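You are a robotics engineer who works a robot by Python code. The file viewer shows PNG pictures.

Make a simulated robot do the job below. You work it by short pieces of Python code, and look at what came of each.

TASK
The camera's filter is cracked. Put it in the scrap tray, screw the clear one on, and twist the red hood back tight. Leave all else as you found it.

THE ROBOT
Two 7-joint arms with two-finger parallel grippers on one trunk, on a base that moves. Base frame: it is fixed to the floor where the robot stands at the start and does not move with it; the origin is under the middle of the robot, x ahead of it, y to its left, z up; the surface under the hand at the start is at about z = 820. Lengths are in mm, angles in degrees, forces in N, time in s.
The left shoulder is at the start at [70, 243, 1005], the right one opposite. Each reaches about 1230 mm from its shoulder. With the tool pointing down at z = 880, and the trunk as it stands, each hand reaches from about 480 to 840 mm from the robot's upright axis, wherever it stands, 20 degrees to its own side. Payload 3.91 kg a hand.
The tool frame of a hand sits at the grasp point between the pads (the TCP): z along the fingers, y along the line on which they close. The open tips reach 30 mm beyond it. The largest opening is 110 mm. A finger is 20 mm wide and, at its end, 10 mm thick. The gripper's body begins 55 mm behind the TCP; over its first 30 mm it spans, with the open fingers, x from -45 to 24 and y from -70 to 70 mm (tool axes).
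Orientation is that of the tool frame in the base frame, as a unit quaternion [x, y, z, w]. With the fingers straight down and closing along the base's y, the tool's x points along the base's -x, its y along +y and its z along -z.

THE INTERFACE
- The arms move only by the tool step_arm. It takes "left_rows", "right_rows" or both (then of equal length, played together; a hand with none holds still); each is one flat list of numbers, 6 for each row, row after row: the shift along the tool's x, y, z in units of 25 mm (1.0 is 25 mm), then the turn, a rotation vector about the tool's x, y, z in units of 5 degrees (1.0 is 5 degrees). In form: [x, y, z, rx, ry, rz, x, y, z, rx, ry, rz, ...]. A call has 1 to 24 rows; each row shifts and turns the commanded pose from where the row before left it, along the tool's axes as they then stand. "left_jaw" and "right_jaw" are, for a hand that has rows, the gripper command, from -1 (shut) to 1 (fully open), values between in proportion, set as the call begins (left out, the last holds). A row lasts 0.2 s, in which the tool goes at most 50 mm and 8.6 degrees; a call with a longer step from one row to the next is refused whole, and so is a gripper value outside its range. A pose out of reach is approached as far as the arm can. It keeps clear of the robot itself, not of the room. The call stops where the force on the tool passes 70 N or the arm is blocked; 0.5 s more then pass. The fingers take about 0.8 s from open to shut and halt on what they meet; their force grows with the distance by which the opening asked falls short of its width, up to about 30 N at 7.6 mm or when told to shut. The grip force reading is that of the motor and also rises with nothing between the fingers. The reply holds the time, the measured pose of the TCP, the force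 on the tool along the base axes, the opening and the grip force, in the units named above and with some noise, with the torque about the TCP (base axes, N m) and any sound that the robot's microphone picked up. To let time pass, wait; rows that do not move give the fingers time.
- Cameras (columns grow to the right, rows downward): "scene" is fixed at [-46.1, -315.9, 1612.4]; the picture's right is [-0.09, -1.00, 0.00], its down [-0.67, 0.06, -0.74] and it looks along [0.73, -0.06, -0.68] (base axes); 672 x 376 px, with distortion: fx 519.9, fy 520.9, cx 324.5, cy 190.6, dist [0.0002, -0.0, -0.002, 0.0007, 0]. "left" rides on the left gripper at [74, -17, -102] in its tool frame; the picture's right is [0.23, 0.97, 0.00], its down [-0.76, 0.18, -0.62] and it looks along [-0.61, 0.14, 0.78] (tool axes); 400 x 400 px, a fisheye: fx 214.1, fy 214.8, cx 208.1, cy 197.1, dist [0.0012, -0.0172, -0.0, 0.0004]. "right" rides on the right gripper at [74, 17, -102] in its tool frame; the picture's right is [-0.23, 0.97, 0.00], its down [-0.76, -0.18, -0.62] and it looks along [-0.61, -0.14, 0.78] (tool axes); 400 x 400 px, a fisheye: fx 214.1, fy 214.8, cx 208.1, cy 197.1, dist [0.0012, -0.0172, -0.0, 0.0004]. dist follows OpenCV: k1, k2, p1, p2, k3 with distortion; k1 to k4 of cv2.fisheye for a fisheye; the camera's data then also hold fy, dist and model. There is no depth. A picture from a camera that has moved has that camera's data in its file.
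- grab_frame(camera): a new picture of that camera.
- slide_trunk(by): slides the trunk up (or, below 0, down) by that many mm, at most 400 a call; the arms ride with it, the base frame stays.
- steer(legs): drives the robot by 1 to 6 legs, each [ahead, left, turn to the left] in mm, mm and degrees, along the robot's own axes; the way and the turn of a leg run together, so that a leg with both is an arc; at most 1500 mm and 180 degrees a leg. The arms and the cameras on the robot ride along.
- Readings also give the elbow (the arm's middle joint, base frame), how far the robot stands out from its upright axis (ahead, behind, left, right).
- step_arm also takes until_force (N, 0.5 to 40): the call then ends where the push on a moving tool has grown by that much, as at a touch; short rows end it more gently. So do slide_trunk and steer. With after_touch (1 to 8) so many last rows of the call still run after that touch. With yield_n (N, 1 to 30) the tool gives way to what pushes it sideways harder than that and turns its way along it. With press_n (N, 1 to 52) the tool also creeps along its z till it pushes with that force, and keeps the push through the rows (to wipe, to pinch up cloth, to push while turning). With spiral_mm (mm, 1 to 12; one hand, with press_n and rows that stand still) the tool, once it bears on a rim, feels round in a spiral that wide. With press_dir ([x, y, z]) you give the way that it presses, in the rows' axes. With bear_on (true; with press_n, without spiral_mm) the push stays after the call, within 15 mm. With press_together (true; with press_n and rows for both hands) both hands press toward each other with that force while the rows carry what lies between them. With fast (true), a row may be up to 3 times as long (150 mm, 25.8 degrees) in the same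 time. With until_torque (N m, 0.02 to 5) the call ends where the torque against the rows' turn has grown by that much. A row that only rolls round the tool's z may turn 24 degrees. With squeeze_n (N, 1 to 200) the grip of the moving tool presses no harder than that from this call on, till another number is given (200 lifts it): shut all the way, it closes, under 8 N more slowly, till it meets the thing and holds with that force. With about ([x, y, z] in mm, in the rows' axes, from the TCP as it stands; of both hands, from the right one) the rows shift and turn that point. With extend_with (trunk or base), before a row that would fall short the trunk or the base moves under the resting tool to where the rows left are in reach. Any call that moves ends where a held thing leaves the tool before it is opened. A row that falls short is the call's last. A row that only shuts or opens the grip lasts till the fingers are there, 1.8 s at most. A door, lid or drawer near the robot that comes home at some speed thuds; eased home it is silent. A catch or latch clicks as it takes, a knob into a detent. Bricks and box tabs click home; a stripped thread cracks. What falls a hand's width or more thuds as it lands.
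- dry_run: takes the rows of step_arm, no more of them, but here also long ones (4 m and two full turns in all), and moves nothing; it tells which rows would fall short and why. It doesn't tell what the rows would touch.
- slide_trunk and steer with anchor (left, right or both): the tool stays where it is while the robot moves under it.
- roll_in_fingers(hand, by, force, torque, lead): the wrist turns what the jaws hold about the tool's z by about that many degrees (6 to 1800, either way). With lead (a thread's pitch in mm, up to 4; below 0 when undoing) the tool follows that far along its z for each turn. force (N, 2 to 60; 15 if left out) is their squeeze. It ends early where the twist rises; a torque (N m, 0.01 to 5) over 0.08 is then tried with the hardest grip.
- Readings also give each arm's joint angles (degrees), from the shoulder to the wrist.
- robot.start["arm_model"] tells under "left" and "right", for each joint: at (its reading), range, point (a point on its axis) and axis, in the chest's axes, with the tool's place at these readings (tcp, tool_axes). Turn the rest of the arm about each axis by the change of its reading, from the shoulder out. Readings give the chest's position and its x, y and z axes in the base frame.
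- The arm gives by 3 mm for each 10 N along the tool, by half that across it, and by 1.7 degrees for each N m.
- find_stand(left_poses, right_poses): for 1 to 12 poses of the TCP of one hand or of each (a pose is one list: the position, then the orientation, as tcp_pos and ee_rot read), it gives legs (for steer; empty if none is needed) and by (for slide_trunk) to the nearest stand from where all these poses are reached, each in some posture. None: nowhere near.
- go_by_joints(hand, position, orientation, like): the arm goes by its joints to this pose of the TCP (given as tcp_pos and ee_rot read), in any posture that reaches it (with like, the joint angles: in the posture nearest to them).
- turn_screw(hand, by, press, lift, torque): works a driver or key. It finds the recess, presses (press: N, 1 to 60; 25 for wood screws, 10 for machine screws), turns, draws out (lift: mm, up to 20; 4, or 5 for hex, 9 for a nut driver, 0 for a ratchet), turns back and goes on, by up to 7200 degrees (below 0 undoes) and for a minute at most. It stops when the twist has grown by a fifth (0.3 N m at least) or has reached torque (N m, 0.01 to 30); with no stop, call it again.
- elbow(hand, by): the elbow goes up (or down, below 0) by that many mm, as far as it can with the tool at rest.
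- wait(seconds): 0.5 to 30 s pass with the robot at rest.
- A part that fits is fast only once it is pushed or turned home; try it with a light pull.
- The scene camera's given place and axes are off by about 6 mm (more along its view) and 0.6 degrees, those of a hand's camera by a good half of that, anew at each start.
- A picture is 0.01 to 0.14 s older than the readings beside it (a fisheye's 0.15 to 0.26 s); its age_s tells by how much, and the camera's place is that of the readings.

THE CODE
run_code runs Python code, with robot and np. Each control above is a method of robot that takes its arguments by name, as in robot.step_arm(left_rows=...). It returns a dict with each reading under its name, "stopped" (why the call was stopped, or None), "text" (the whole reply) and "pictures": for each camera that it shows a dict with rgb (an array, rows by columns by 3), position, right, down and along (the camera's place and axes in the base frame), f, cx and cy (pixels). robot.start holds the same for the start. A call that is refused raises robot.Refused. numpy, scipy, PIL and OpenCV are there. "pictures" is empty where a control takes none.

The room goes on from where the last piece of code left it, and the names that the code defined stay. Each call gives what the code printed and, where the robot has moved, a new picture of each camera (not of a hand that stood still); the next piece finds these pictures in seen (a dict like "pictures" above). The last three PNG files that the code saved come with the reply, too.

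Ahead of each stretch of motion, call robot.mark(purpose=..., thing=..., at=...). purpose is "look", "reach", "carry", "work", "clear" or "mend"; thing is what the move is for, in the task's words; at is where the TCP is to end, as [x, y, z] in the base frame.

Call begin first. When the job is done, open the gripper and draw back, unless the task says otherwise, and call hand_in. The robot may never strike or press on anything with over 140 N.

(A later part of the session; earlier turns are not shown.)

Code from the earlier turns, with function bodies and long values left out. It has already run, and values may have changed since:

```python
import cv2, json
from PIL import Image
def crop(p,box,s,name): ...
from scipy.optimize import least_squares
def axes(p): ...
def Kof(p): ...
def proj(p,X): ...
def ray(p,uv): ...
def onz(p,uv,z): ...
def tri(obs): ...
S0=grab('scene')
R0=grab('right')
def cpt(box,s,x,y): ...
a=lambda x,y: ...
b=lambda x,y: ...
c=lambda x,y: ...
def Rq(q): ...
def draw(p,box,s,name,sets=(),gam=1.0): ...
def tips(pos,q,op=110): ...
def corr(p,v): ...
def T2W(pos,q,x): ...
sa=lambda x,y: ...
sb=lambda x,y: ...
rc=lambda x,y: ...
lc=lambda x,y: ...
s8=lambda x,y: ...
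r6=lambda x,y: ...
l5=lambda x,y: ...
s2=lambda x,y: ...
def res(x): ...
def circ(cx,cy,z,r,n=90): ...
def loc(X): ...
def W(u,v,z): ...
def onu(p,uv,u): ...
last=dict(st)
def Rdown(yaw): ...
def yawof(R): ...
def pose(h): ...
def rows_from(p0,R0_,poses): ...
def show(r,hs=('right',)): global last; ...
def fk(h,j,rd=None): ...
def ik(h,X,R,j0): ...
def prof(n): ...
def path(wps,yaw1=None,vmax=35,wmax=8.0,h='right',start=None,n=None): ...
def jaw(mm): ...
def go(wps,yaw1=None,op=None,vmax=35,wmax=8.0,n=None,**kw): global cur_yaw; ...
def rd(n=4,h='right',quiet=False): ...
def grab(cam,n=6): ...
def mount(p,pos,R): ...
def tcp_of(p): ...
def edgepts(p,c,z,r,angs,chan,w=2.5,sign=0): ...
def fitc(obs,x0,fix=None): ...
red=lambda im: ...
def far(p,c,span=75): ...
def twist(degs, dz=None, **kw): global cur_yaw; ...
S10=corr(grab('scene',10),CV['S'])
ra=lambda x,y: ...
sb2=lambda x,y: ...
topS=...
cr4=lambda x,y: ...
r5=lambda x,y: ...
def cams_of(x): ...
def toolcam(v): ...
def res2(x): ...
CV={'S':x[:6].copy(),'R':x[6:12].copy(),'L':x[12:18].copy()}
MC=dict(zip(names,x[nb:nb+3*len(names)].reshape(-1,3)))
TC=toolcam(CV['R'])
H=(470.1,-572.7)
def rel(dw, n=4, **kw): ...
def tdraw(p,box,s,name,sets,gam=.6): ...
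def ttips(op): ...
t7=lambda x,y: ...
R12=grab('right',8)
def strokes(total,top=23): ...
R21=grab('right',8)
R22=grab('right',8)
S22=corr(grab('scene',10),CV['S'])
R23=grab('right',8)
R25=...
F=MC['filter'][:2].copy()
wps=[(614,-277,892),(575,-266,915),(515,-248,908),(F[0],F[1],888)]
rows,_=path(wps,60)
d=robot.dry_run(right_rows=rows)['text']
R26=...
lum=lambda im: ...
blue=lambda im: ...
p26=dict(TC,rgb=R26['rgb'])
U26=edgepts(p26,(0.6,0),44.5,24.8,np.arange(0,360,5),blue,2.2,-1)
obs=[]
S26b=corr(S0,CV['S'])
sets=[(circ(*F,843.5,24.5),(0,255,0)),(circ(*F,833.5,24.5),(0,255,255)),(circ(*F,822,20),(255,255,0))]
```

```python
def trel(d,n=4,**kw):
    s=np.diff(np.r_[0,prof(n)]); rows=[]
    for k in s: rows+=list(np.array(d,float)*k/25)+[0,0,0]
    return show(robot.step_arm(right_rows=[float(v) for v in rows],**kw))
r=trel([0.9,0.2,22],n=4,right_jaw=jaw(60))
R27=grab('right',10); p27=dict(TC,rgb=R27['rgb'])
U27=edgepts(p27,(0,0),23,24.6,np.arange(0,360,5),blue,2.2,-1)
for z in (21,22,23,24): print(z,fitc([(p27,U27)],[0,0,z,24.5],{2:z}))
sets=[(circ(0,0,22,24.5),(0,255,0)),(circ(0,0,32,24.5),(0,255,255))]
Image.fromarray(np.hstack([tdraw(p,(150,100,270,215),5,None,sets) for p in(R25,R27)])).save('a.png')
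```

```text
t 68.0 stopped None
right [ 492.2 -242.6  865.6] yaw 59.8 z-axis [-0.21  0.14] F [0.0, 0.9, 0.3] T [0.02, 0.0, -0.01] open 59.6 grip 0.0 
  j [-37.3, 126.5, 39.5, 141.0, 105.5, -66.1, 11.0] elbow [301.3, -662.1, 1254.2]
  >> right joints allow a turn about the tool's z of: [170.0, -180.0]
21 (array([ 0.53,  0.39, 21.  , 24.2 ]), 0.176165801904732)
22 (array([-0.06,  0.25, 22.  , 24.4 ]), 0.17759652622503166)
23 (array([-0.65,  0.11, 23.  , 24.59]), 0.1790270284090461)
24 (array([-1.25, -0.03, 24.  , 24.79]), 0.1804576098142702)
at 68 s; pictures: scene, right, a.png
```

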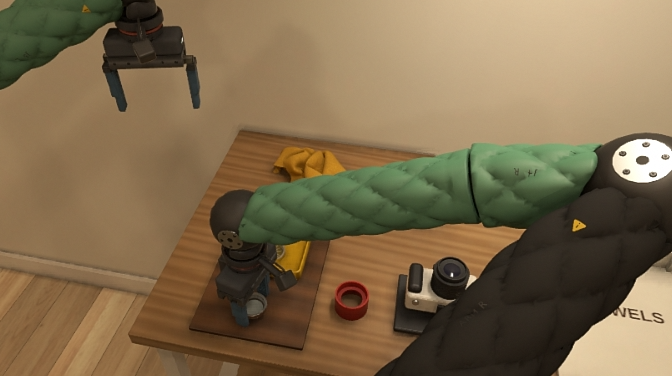

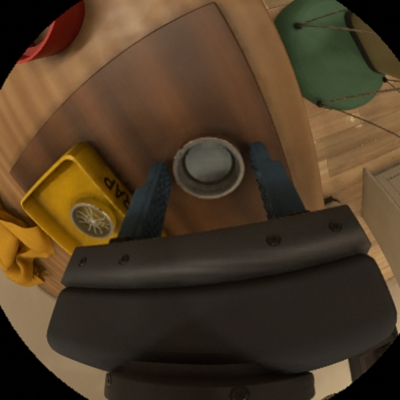

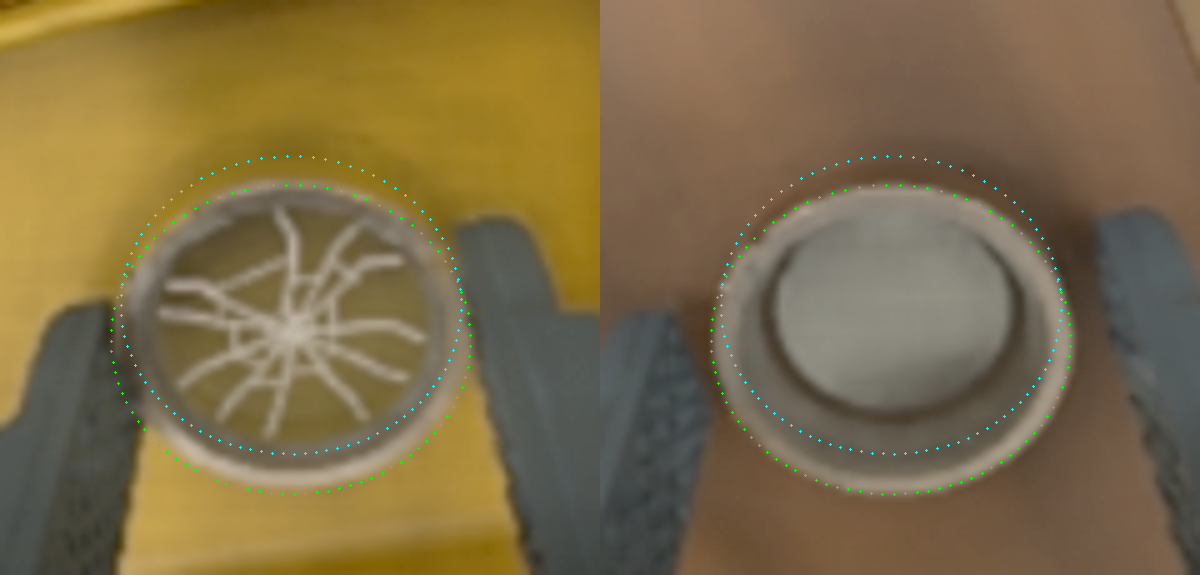

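```python
r=show(robot.step_arm(right_rows=[0]*6,right_jaw=-1,squeeze_n=18))
R28=grab('right',8)
robot.mark(purpose='carry',thing='clear filter',at=[H[0],H[1],971])
ok=45<last['right_opening']<50
if ok:
    r=show(robot.step_arm(right_rows=[0,0,-4/25,0,0,0]*4,until_force=5))
R29=grab('right',8); S29=corr(grab('scene',8),CV['S'])
Image.fromarray(np.hstack([tdraw(p,(150,100,270,215),5,None,sets) for p in(R28,R29)])).save('a.png')
_=draw(S29,(220,260,300,340),10,'b.png',[],.6)
```

```text
t 69.2 stopped None
right [ 492.3 -243.   865.1] yaw 60.0 z-axis [0.1  0.06] F [-0.2, 0.4, -0.5] T [-0.01, -0.01, -0.01] open 47.5 grip 15.9 
  j [-37.2, 126.5, 39.5, 141.1, 105.4, -66.0, 11.1] elbow [301.3, -662.1, 1254.2]
  >> right joints allow a turn about the tool's z of: [170.0, -180.0]
t 70.5 stopped None
right [ 491.5 -242.1  881.9] yaw 60.0 z-axis [0.1  0.06] F [0.2, -0.2, 0.1] T [0.03, 0.02, 0.01] open 47.5 grip 15.9 
  j [-35.7, 126.3, 40.1, 140.8, 107.5, -67.2, 10.2] elbow [290.0, -665.7, 1261.3]
  >> right joints allow a turn about the tool's z of: [170.0, -180.0]
at 71 s; pictures: scene, right, a.png, b.png
```

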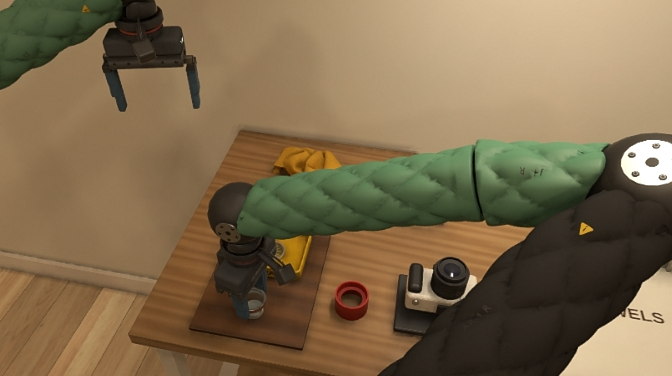

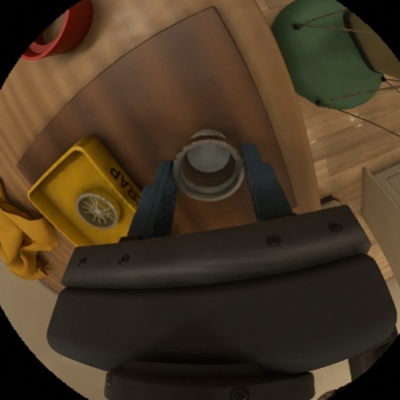

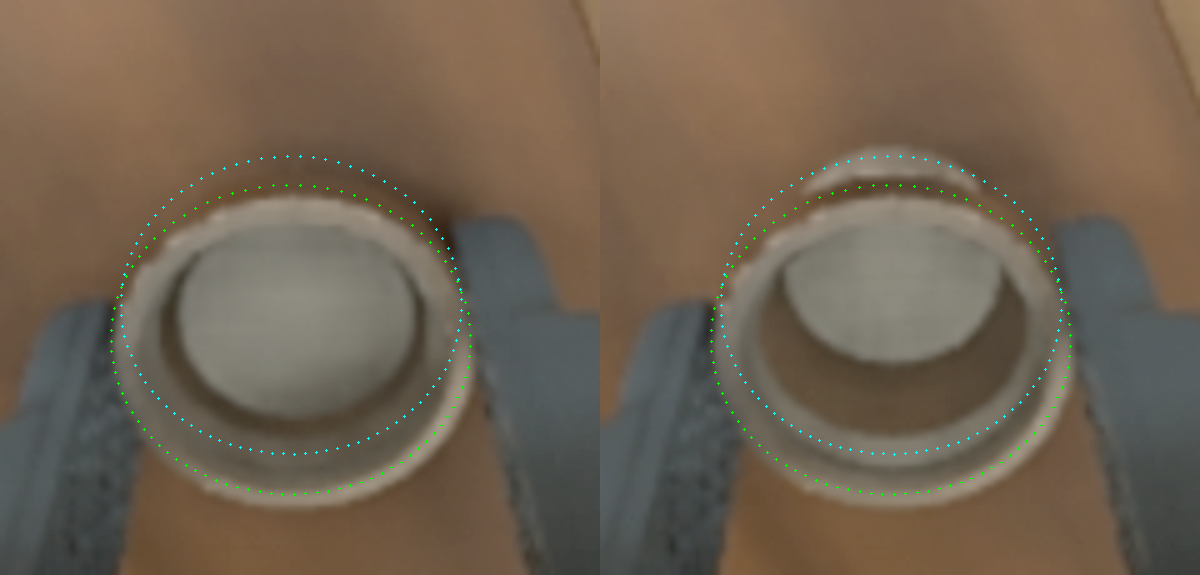

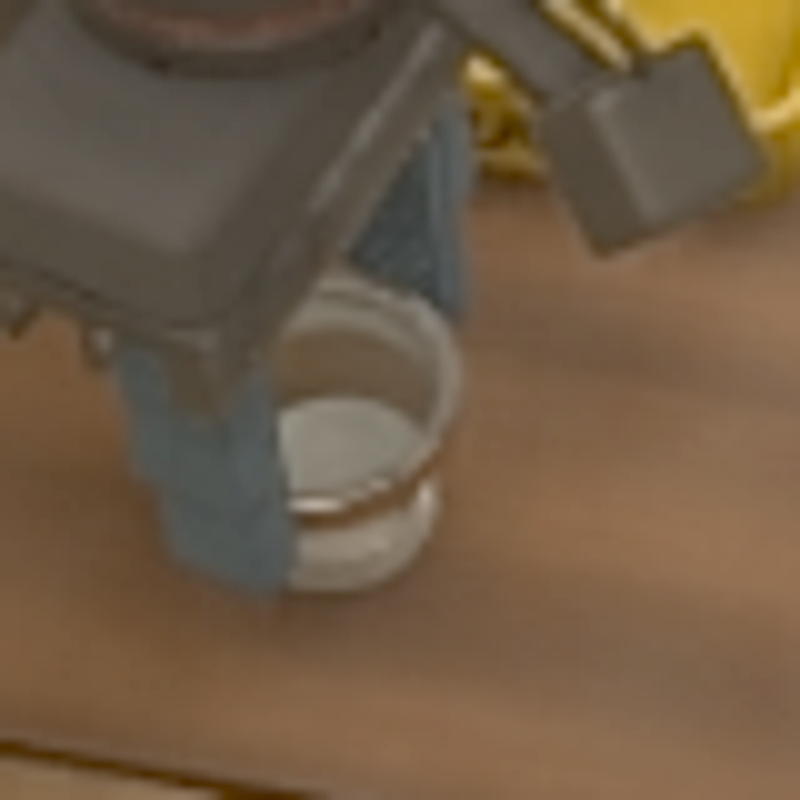

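```python
def rimfit(p,c=(0,0),z0=21,zs=(18,19,20,21,22),angs=np.arange(0,360,4),w=2.5):
    pp=dict(TC,rgb=p['rgb']); U=edgepts(pp,c,z0,24.5,angs,blue,w,-1)
    for z in zs: print('  ',z,fitc([(pp,U)],[0,0,z,24.5],{2:z}))
    return U
A=np.r_[np.arange(-56,57,4),np.arange(124,237,4)]
print('R27'); _=rimfit(R27,z0=22,angs=A,zs=(21,22))
print('R28'); _=rimfit(R28,z0=19.5,angs=A)
print('R29'); _=rimfit(R29,z0=19.5,angs=A)
# pad as a fixed reference
for nm,z in(('R26',56),('R27',34),('R28',32),('R29',48)):
    pp=dict(TC,rgb=globals()[nm]['rgb']); U=edgepts(pp,(0,0),z,17.5,np.arange(100,261,4),blue,3,-1)
    print(nm,fitc([(pp,U)],[0,0,z,17.5],{2:z}),fitc([(pp,U)],[0,0,z,17.5],{0:0}))
# shift of board/tray features between R27 and R28 by optical flow
g1,g2=[cv2.cvtColor(p['rgb'],cv2.COLOR_RGB2GRAY) for p in(R27,R28)]
pp=cv2.goodFeaturesToTrack(g1,60,0.02,6); pp=pp[(pp[:,0,1]<235)&((pp[:,0,0]<115)|(pp[:,0,1]<100))]
q,stt,_=cv2.calcOpticalFlowPyrLK(g1,g2,pp,None,winSize=(13,13)); pp=pp[:,0]; q=q[:,0]
Xw=onz(corr(R27,CV['R']),pp,835); good=(np.hypot(*(pp-[208,197]).T)<205)&(np.linalg.norm(Xw[:,:2]-F,axis=1)<260)&(pp[:,0]<250)
Xt=onz(TC,pp[good],30)
o3=least_squares(lambda d:(proj(TC,Xt-d)-q[good]).ravel(),np.zeros(3),loss='soft_l1',f_scale=.2); print(good.sum(),'hand moved between R27 and R28 by',o3.x,np.std(o3.fun))
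```

```text
R27
   21 (array([ 0.54,  0.42, 21.  , 24.25]), 0.1986100194997895)
   22 (array([-0.05,  0.28, 22.  , 24.44]), 0.20022197287333804)
R28
   18 (array([ 0.33,  0.57, 18.  , 24.07]), 0.19144863022015485)
   19 (array([-0.28,  0.43, 19.  , 24.27]), 0.19305191499821853)
   20 (array([-0.89,  0.29, 20.  , 24.47]), 0.1946567523894843)
   21 (array([-1.5 ,  0.15, 21.  , 24.67]), 0.19626191809918753)
   22 (array([-2.11,  0.  , 22.  , 24.87]), 0.19786692683864834)
R29
   18 (array([ 0.34,  0.52, 18.  , 24.06]), 0.2152787721915383)
   19 (array([-0.27,  0.38, 19.  , 24.26]), 0.21708764924517526)
   20 (array([-0.88,  0.24, 20.  , 24.46]), 0.21889613086081108)
   21 (array([-1.49,  0.09, 21.  , 24.66]), 0.22070501529541148)
   22 (array([-2.1 , -0.05, 22.  , 24.86]), 0.2225141552025978)
R26 (array([ 1.07,  0.17, 56.  , 17.08]), 0.10188975780517848) (array([ 0.  , -0.09, 58.32, 17.33]), 0.10339436828531648)
R27 (array([-0.29,  0.1 , 34.  , 17.04]), 0.14200990168722183) (array([ 0.  ,  0.17, 33.46, 16.97]), 0.14146207363527064)
R28 (array([-0.43,  0.62, 32.  , 17.03]), 0.1979703714274161) (array([ 0.  ,  0.72, 31.2 , 16.93]), 0.19675451031116709)
R29 (array([-0.86,  0.05, 48.  , 16.84]), 0.1646431199010364) (array([ 0.  ,  0.25, 46.26, 16.64]), 0.1627352471525616)
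13 hand moved between R27 and R28 by [ 0.38 -0.19  1.22] 0.237967495105519
at 71 s; pictures: none, as the robot has not moved
```

```python
R29=grab('right',20)
def enh(p,box,s):
    im=draw(p,box,s,None,[],1).astype(float); lo,hi=np.percentile(im,[1,99.5]); return np.clip((im-lo)/(hi-lo)*255,0,255).astype(np.uint8)
Image.fromarray(np.hstack([enh(R29,(165,120,255,210),7),enh(R25,(165,120,255,210),7)])).save('a.png')
Image.fromarray(np.hstack([enh(R29,(65,180,130,245),9),enh(R23,(175,120,240,185),9)])).save('b.png')
S29=corr(grab('scene',20),CV['S'])
Image.fromarray(np.hstack([enh(S29,(230,280,275,325),14),enh(S29,(428,252,473,297),14)])).save('c.png')
```

```text
at 71 s; pictures: a.png, b.png, c.png
```

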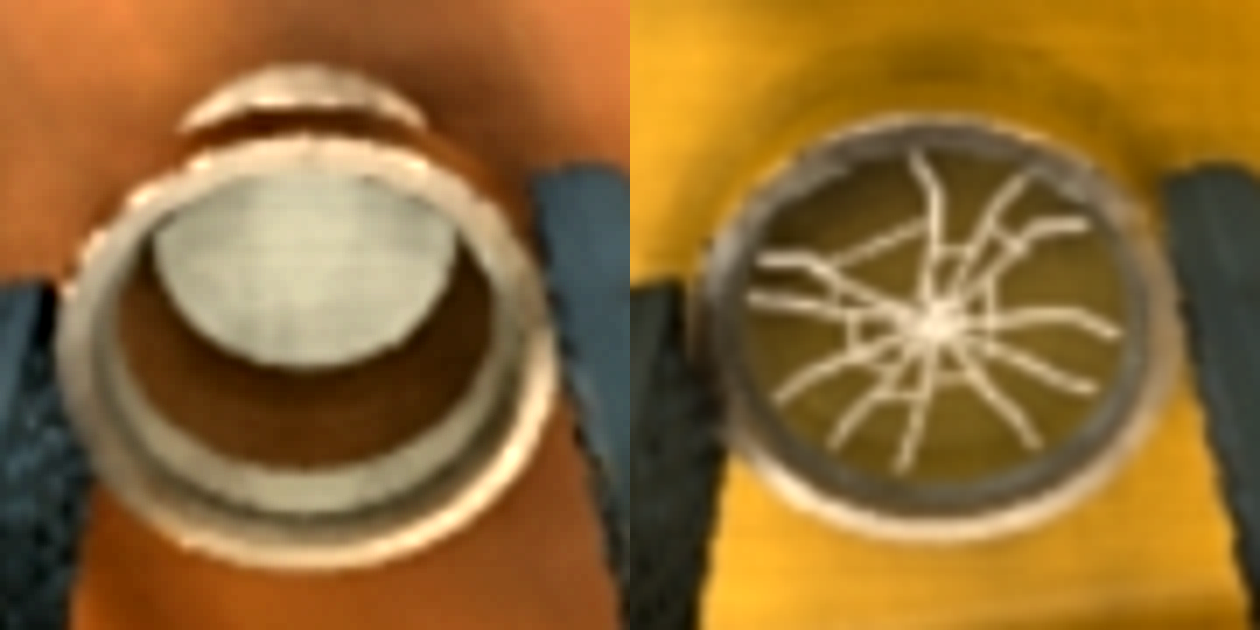

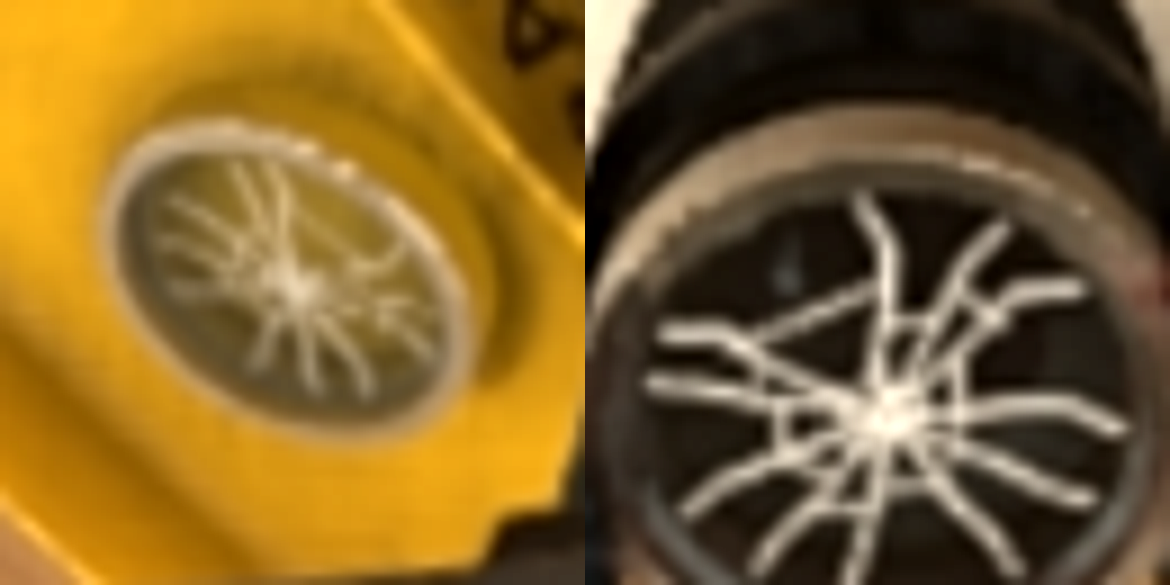

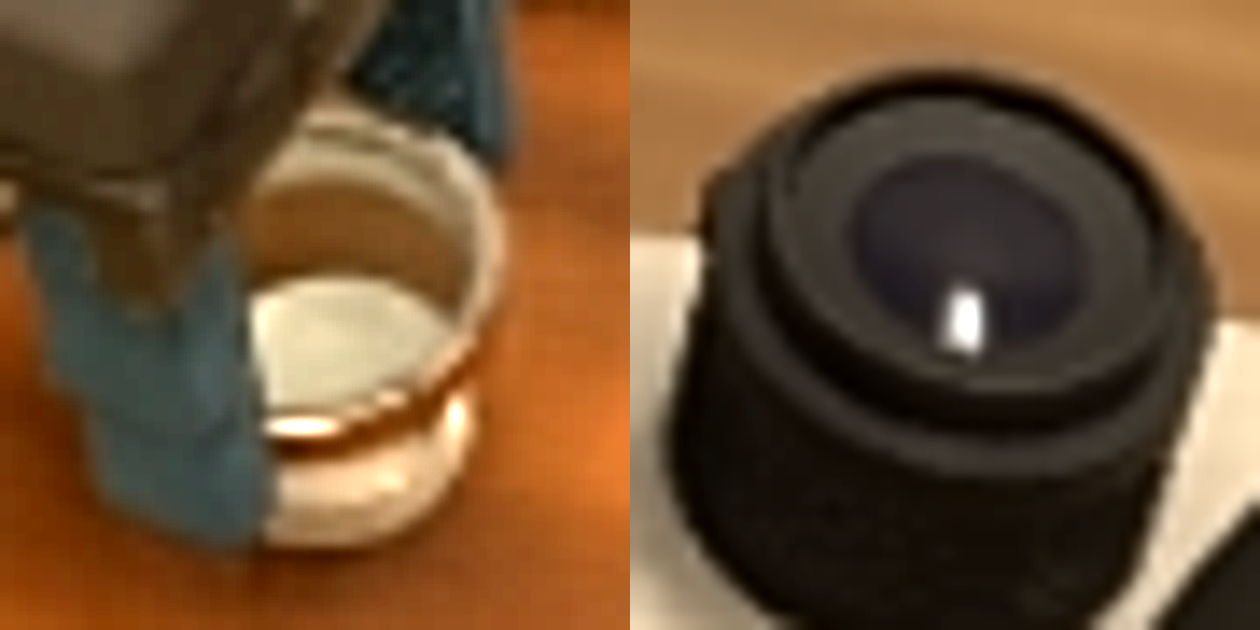

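```python
cs=lambda x,y: cpt((428,252),14,x-630,y)
neck=np.array([cs(*q) for q in [(765,185),(790,125),(850,80),(920,66),(1000,80),(1080,120),(1145,180),(1178,255),(1160,325),(1100,378),(1020,395),(930,380),(850,335),(790,265)]])
print('neck top',fitc([(S29,neck)],[*H,938,24.5],{0:H[0]}),fitc([(S29,neck)],[*H,938,24.5],{2:938.5}))
nb_=np.array([cs(*q) for q in [(762,270),(800,345),(870,400),(950,428),(1030,432),(1110,408),(1160,355)]])
print('neck bottom',fitc([(S29,nb_)],[*H,930,24.5],{0:H[0],1:H[1]}))
bore=np.array([cs(*q) for q in [(790,165),(830,110),(920,82),(1000,95),(1075,135),(1135,190),(1160,245)]])
print('bore',fitc([(S29,bore)],[*H,938,22],{0:H[0],1:H[1],2:938.5}))
# the ring on the lens, from the same camera
print('ring top',fitc([(S29,topS)],[*H,947,24.4],{0:H[0],1:H[1]}))
print('ring bottom',fitc([(S29,np.array([sb2(*q) for q in [(380,458),(440,482),(500,485),(570,462),(620,420)]]))],[*H,938,24.4],{0:H[0],1:H[1],3:24.4}))
sets=[(circ(*H,938,24.4),(0,255,0)),(circ(*H,930,29),(255,255,0))]
i1=draw(S29,(428,252,473,297),14,None,sets,.4); i2=draw(corr(S10,np.zeros(6)),(428,252,473,297),14,None,[],.4)
Image.fromarray(np.hstack([i1,i2])).save('a.png')
sets=[(circ(0,0,22,24.4),(0,255,0)),(circ(0,0,30,24.4),(0,255,255))]
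Image.fromarray(np.hstack([tdraw(p,(165,115,255,200),7,None,sets,.4) for p in(R12,R22)])).save('b.png')
```

```text
neck top (array([ 470.1 , -573.37,  936.29,   23.65]), 0.624437854703432) (array([ 468.43, -572.52,  938.5 ,   23.57]), 0.6224242652311325)
neck bottom (array([ 470.1 , -572.7 ,  931.4 ,   25.27]), 0.8500219133382072)
bore (array([ 470.1 , -572.7 ,  938.5 ,   20.44]), 0.8998469909631915)
ring top (array([ 470.1 , -572.7 ,  946.88,   24.77]), 0.20978307073163788)
ring bottom (array([ 470.1 , -572.7 ,  936.47,   24.4 ]), 0.6532011231540424)
at 71 s; pictures: a.png, b.png
```

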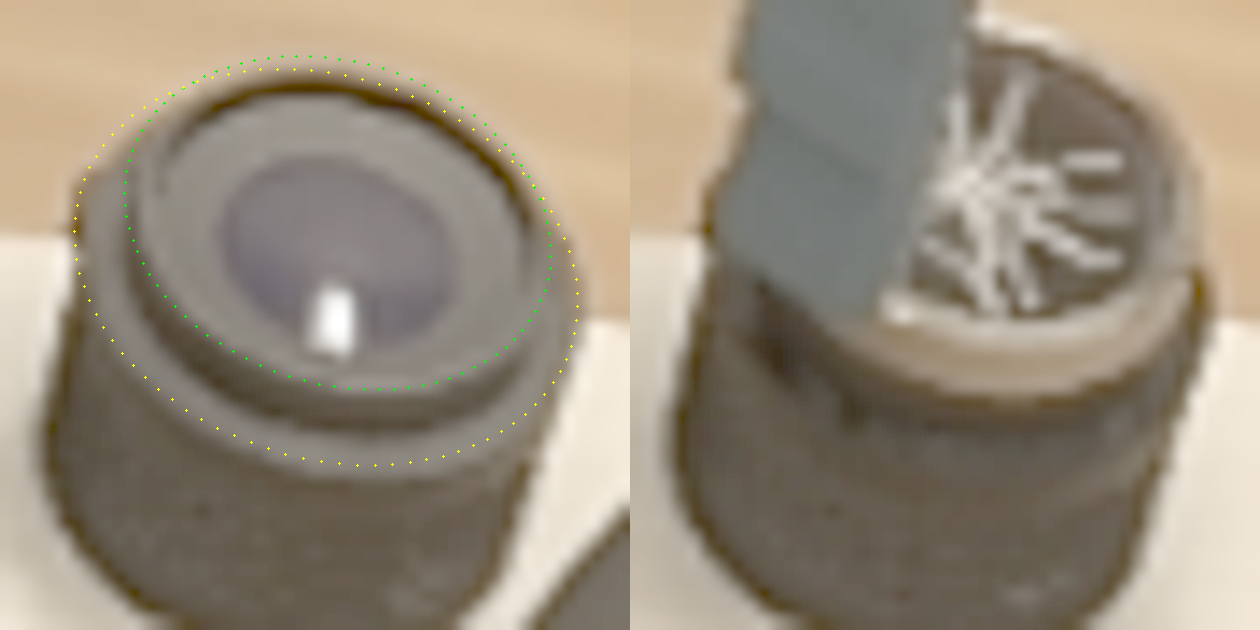

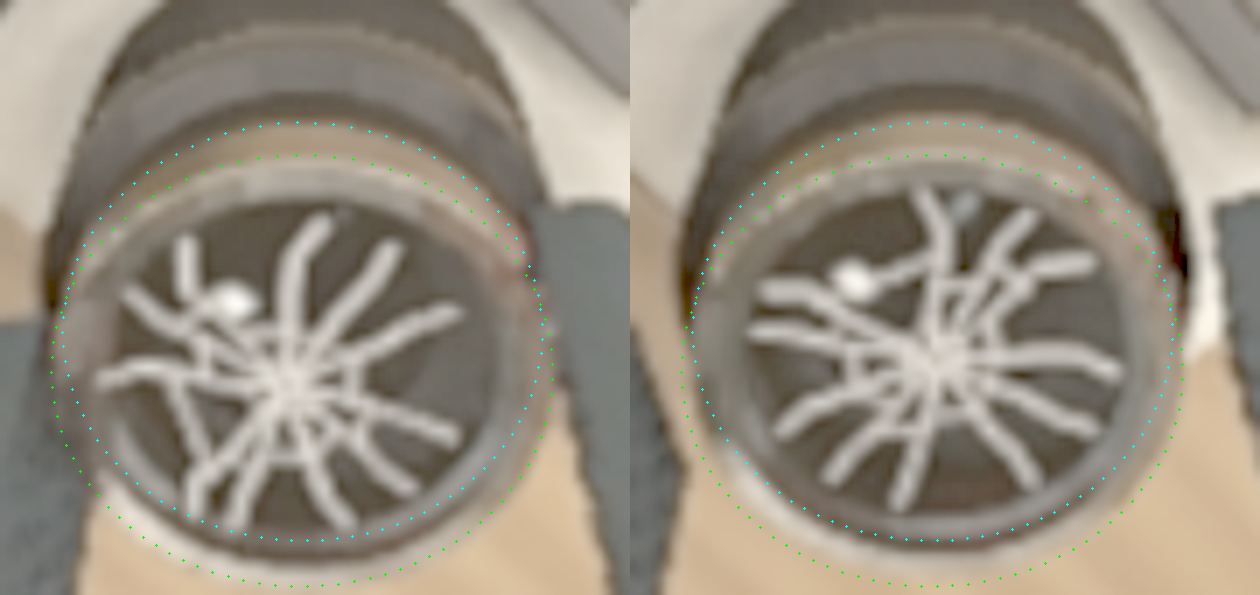

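```python
wps=[(490,-262,925),(482,-400,990),(473,-530,1000),(469.2,-573.2,984)]
rows,_=path(wps,185); d=robot.dry_run(right_rows=rows)['text']; print(len(rows)//6,d[:200])
if 'every row' in d:
    r=show(robot.step_arm(right_rows=rows+[0]*6)); cur_yaw=185
    R30=grab('right',10); S30=corr(grab('scene',10),CV['S'])
    sets=[(circ(0,0,22,24.4),(0,255,0))]
    Image.fromarray(np.hstack([tdraw(p,(150,85,270,215),5,None,sets,.45) for p in(R21,R30)])).save('a.png')
    _=draw(S30,(420,235,490,305),12,'b.png',[],.5)
```

```text
19 every row is in reach
t 74.7 stopped None
right [ 469.7 -575.1  986.5] yaw -175.1 z-axis [-0.21 -0.47] F [0.2, 0.5, -0.3] T [0.02, 0.0, -0.02] open 47.5 grip 15.8 
  j [-27.9, 82.5, 55.4, 126.0, 100.4, -116.1, -152.0] elbow [71.8, -781.6, 959.1]
  >> right joints allow a turn about the tool's z of: [320.0, -20.0]
at 75 s; pictures: scene, right, a.png, b.png
```

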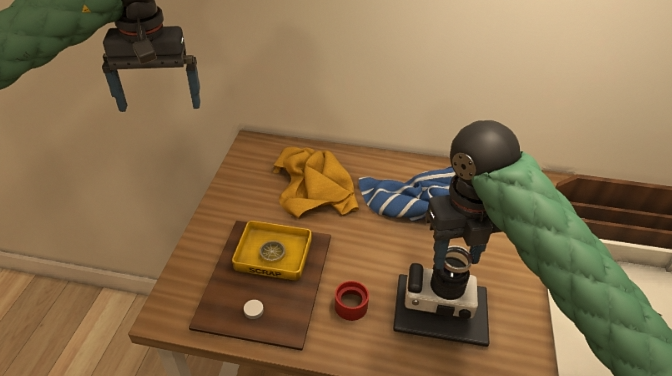

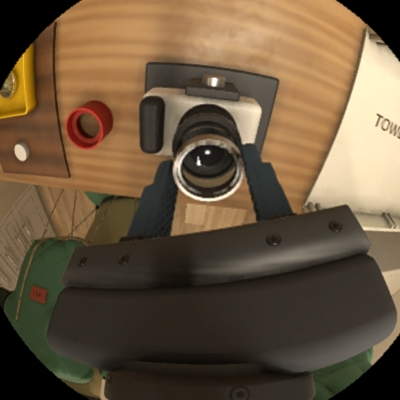

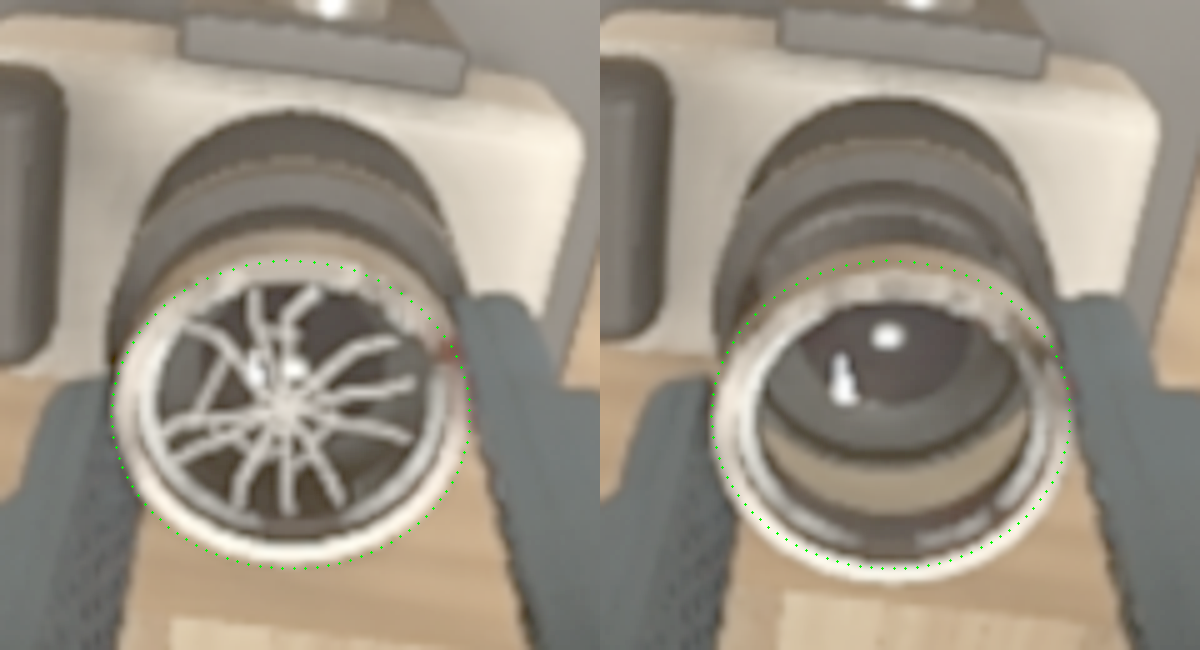

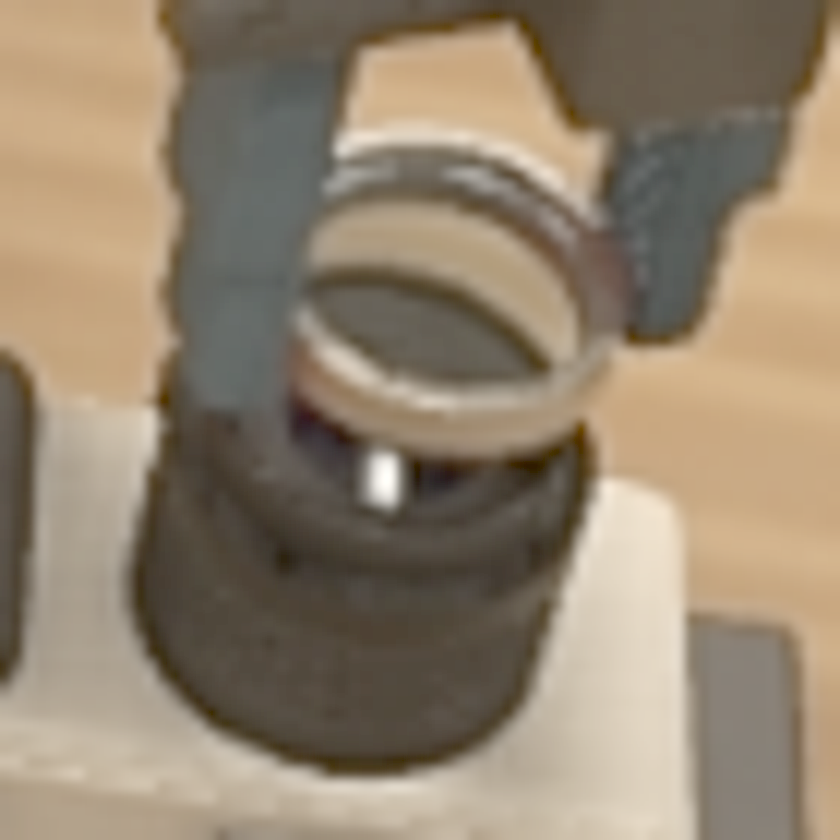

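```python
def barrel(p,zb):
    pp=dict(TC,rgb=p['rgb']); U=edgepts(pp,(0,0),zb,28.5,np.arange(-55,56,3),lum,3.5,1); return pp,U
for nm,zb in(('R16',78.5),('R21',78.5),('R22',78.5),('R12',75),('R30',92),('R30',93.5),('R30',95)):
    pp,U=barrel(globals()[nm],zb); print(nm,fitc([(pp,U)],[0,0,zb,28.5],{2:zb,3:28.5}),fitc([(pp,U)],[0,0,zb,28.5],{2:zb})[0])
print('ring in hand'); _=rimfit(R30,z0=19.5,angs=np.arange(124,237,4),zs=(19,20))
s12=lambda x,y: cpt((420,235),12,x,y)
Ub=np.array([s12(*q) for q in [(300,395),(350,432),(410,455),(470,460),(530,450),(585,415)]])
for z in(954,955,956,957,958): print(z,fitc([(S30,Ub)],[*H,z,24.4],{2:z,3:24.4})[0], )
# feature based relative pose R21 -> R30
g1,g2=[cv2.cvtColor(p['rgb'],cv2.COLOR_RGB2GRAY) for p in(R21,R30)]
print(tcp_of(R21)[0],tcp_of(R30)[0])
Image.fromarray(np.hstack([draw(p,(130,50,300,170),4,None,[],.6) for p in(R21,R30)])).save('a.png')
```

```text
R16 (array([ 0.75,  0.31, 78.5 , 28.5 ]), 0.09912306800160192) [ 0.77  0.31 78.5  28.48]
R21 (array([ 1.04,  0.36, 78.5 , 28.5 ]), 0.11773400453585242) [ 1.17  0.36 78.5  28.39]
R22 (array([ 0.55,  0.38, 78.5 , 28.5 ]), 0.1296432187673355) [ 1.13  0.37 78.5  28.  ]
R12 (array([ 0.76,  0.35, 75.  , 28.5 ]), 0.10919606839812676) [ 1.09  0.34 75.   28.22]
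R30 (array([ 0.67, -0.9 , 92.  , 28.5 ]), 0.12967227605369605) [ 0.6  -0.9  92.   28.56]
R30 (array([ 0.36, -1.04, 93.5 , 28.5 ]), 0.12958320254316044) [ 0.06 -1.04 93.5  28.76]
R30 (array([ 0.04, -1.18, 95.  , 28.5 ]), 0.15101360488651305) [-0.57 -1.2  95.   29.04]
ring in hand
   19 (array([-0.72,  0.13, 19.  , 23.76]), 0.12508012685908748)
   20 (array([-1.34, -0.02, 20.  , 23.96]), 0.12611173420648325)
954 [ 470.3  -576.22  954.     24.4 ]
955 [ 469.57 -575.83  955.     24.4 ]
956 [ 468.84 -575.43  956.     24.4 ]
957 [ 468.1  -575.04  957.     24.4 ]
958 [ 467.37 -574.65  958.     24.4 ]
[ 469.33 -572.8   971.33] [ 470.45 -575.17  985.28]
at 75 s; pictures: a.png
```

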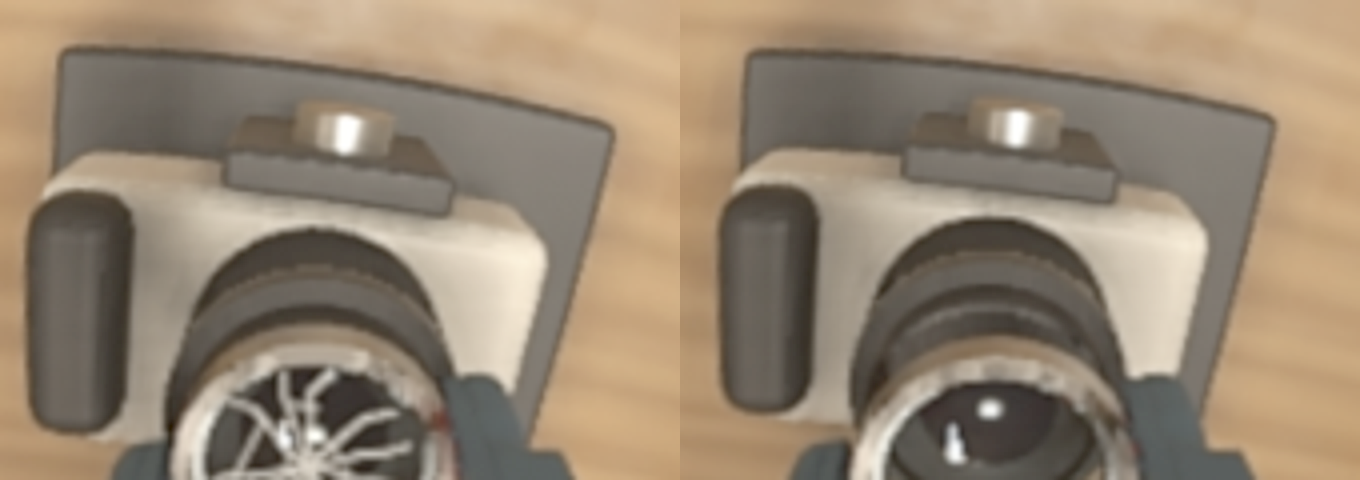

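```python
d=np.array([0.6,2.0,0])@Rdown(cur_yaw)
rows=[]
for k in range(2): rows+=[d[0]/50,d[1]/50,3.5/25,0,0,0]
rows+=[0,0,3/25,0,0,0]+[0,0,1.5/25,0,0,0]*9
r=show(robot.step_arm(right_rows=[float(v) for v in rows],until_force=3))
R31=grab('right',10); S31=corr(grab('scene',10),CV['S'])
Image.fromarray(np.hstack([tdraw(p,(150,85,270,215),5,None,[],.45) for p in(R21,R31)])).save('a.png')
Image.fromarray(np.hstack([draw(p,(428,247,478,297),12,None,[],.5) for p in(S22,S31)])).save('b.png')
pp,U=barrel(R31,75); print(fitc([(pp,U)],[0,0,75,28.5],{2:75,3:28.5})); _=rimfit(R31,z0=19.5,angs=np.arange(124,237,4),zs=(19,20))
```

```text
t 77.0 stopped stopped in row 9 (right hand): the force on the tool changed by as much as was asked; the commanded pose now lies on the row's line, as far along as the tool got
right [ 472.  -572.1  971. ] yaw -175.1 z-axis [-0.21 -0.47] F [0.0, -0.9, 0.8] T [-0.04, -0.07, 0.03] open 47.5 grip 15.9 
  j [-28.2, 81.9, 54.2, 126.6, 99.2, -115.0, -151.9] elbow [64.9, -783.0, 952.6]
  >> right joints allow a turn about the tool's z of: [320.0, -20.0] | stopped in row 9 (right hand): the force on the tool changed by as much as was asked; the commanded pose now lies on the row's line, as far along as the tool got
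(array([-0.48,  0.76, 75.  , 28.5 ]), 0.12061663733400259)
   19 (array([-0.64,  0.1 , 19.  , 23.81]), 0.12304818654025576)
   20 (array([-1.25, -0.05, 20.  , 24.  ]), 0.1240631283117912)
at 77 s; pictures: scene, right, a.png, b.png
```

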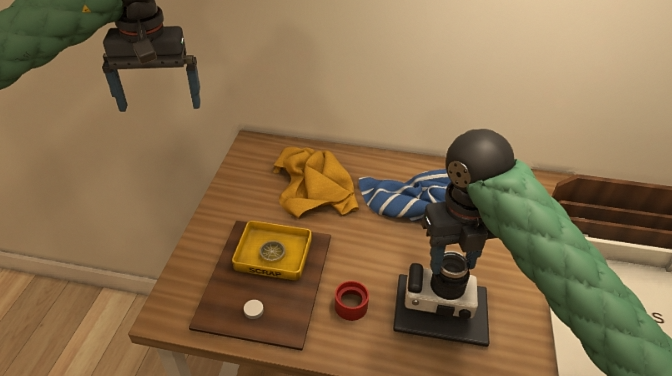

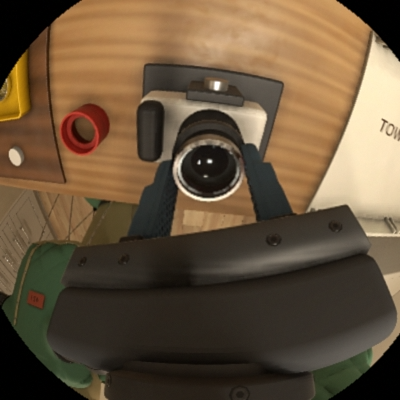

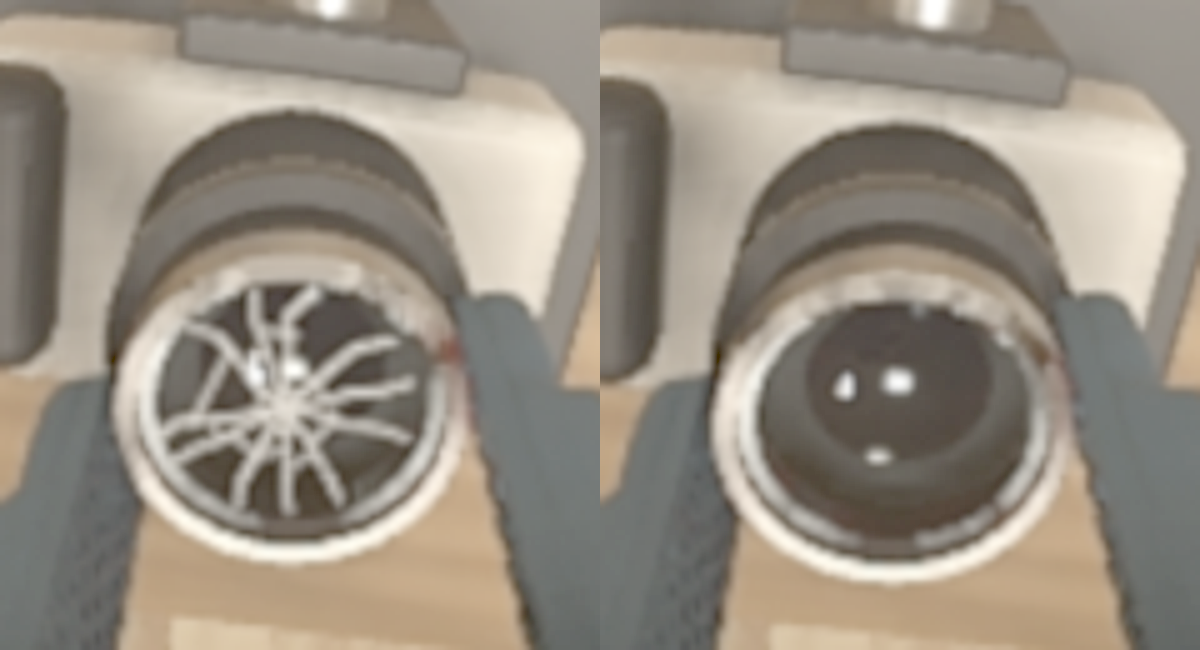

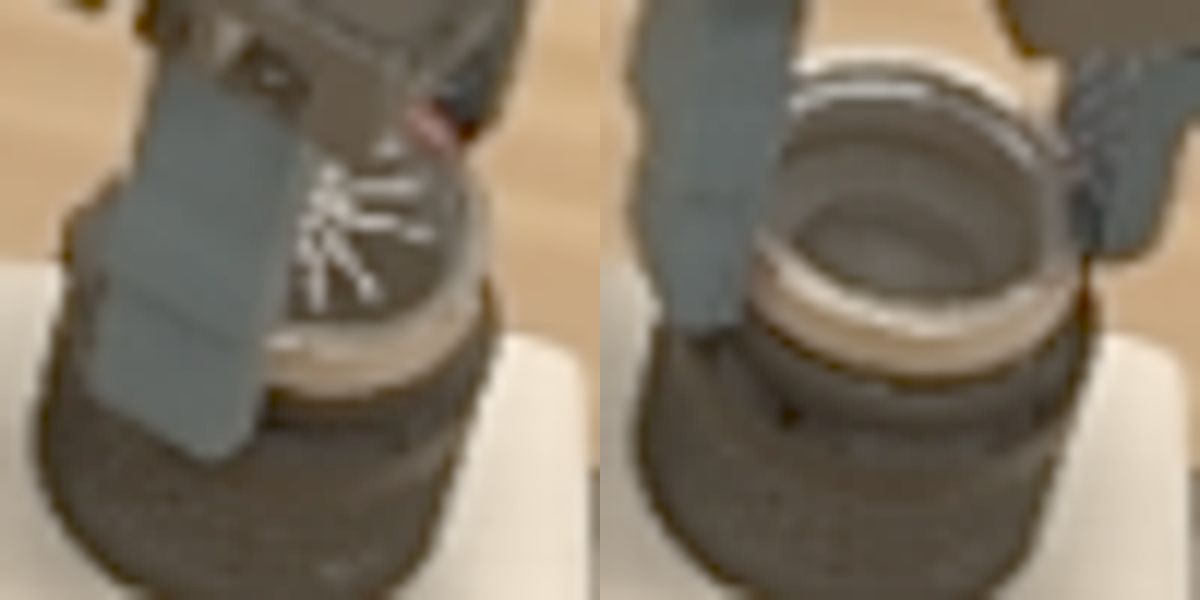

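```python
robot.mark(purpose='work',thing='clear filter',at=[H[0],H[1],967])
rows=[-0.55/25,0.15/25,0,0,0,0]*3+[0]*6*3
r=show(robot.step_arm(right_rows=rows,press_n=4))
R32=grab('right',10); S32=corr(grab('scene',10),CV['S'])
Image.fromarray(np.hstack([tdraw(p,(150,85,270,215),5,None,[],.45) for p in(R31,R32)])).save('a.png')
Image.fromarray(np.hstack([draw(p,(428,247,478,297),12,None,[],.5) for p in(S22,S32)])).save('b.png')
pp,U=barrel(R32,75); print(fitc([(pp,U)],[0,0,75,28.5],{2:75,3:28.5})); _=rimfit(R32,z0=19.5,angs=np.arange(124,237,4),zs=(19,20)); print(tcp_of(R32)[0],tcp_of(R31)[0])
```

```text
t 78.4 stopped None
right [ 468.4 -571.9  970.4] yaw -175.1 z-axis [ 0.13 -0.34] F [1.4, -1.3, 5.2] T [-0.14, -0.11, 0.03] open 47.5 grip 16.0 
  j [-28.0, 81.4, 54.3, 126.9, 99.1, -115.2, -152.1] elbow [65.9, -782.4, 949.2]
  >> right joints allow a turn about the tool's z of: [320.0, -20.0]
(array([ 1.45,  0.83, 75.  , 28.5 ]), 0.11110143893640258)
   19 (array([-0.69,  0.1 , 19.  , 23.77]), 0.11897086665776407)
   20 (array([-1.3 , -0.05, 20.  , 23.97]), 0.11995221950264937)
[ 470.68 -573.05  969.86] [ 471.71 -572.79  970.49]
at 78 s; pictures: scene, a.png, b.png
```

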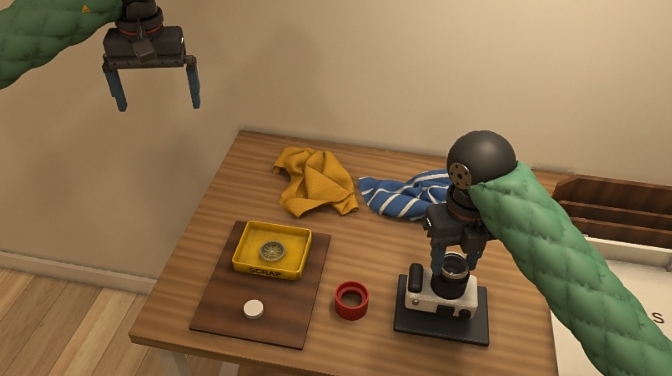

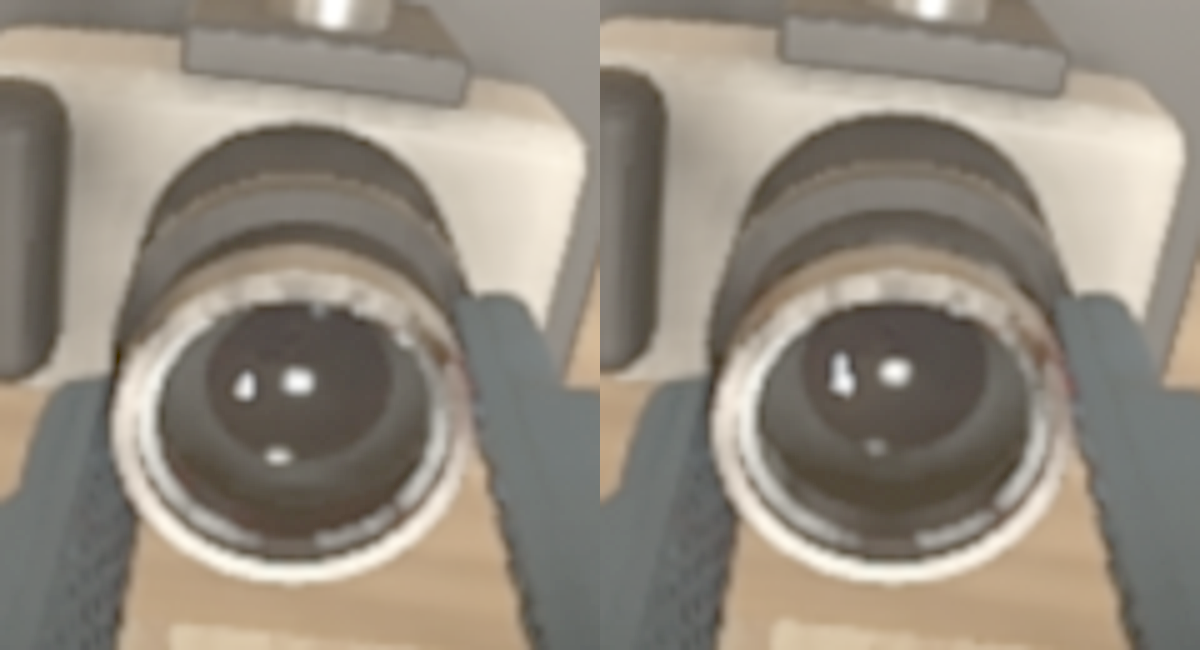

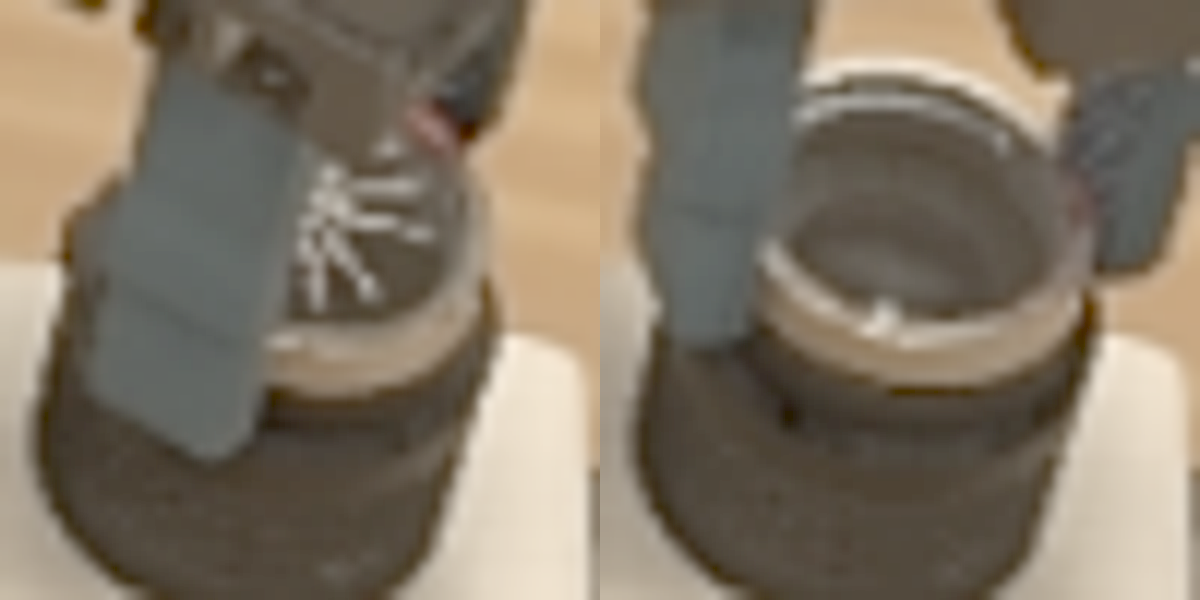

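```python
r=show(robot.step_arm(right_rows=[0]*6*2,press_n=6,spiral_mm=2))
R33=grab('right',10); S33=corr(grab('scene',10),CV['S'])
Image.fromarray(np.hstack([tdraw(p,(150,85,270,215),5,None,[],.45) for p in(R21,R33)])).save('a.png')
Image.fromarray(np.hstack([draw(p,(428,247,478,297),12,None,[],.5) for p in(S22,S33)])).save('b.png')
pp,U=barrel(R33,75); print(fitc([(pp,U)],[0,0,75,28.5],{2:75,3:28.5})); _=rimfit(R33,z0=19.5,angs=np.arange(124,237,4),zs=(19,20)); print(tcp_of(R33)[0])
```

```text
t 84.0 stopped stopped in row 2 (right hand): it sank and bears again, or is held from two sides; the commanded pose is now the measured one
right [ 468.6 -573.   969.9] yaw -176.1 z-axis [-0.59  0.55] F [-1.3, -0.3, -0.5] T [-0.08, 0.07, 0.01] open 48.1 grip 17.6 
  j [-27.5, 81.3, 53.6, 126.4, 99.8, -115.2, -151.1] elbow [67.4, -784.5, 947.3]
  >> right joints allow a turn about the tool's z of: [320.0, -20.0] | the right tool went since the first touch: [0.4, -1.0, -1.9] | stopped in row 2 (right hand): it sank and bears again, or is held from two sides; the commanded pose is now the measured one
(array([ 1.36,  0.66, 75.  , 28.5 ]), 0.1023509838185875)
   19 (array([ 0.44,  0.35, 19.  , 23.67]), 0.09219950871631499)
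   20 (array([-0.17,  0.21, 20.  , 23.87]), 0.0929600190381345)
[ 469.05 -574.89  968.07]
at 84 s; pictures: scene, a.png, b.png
```

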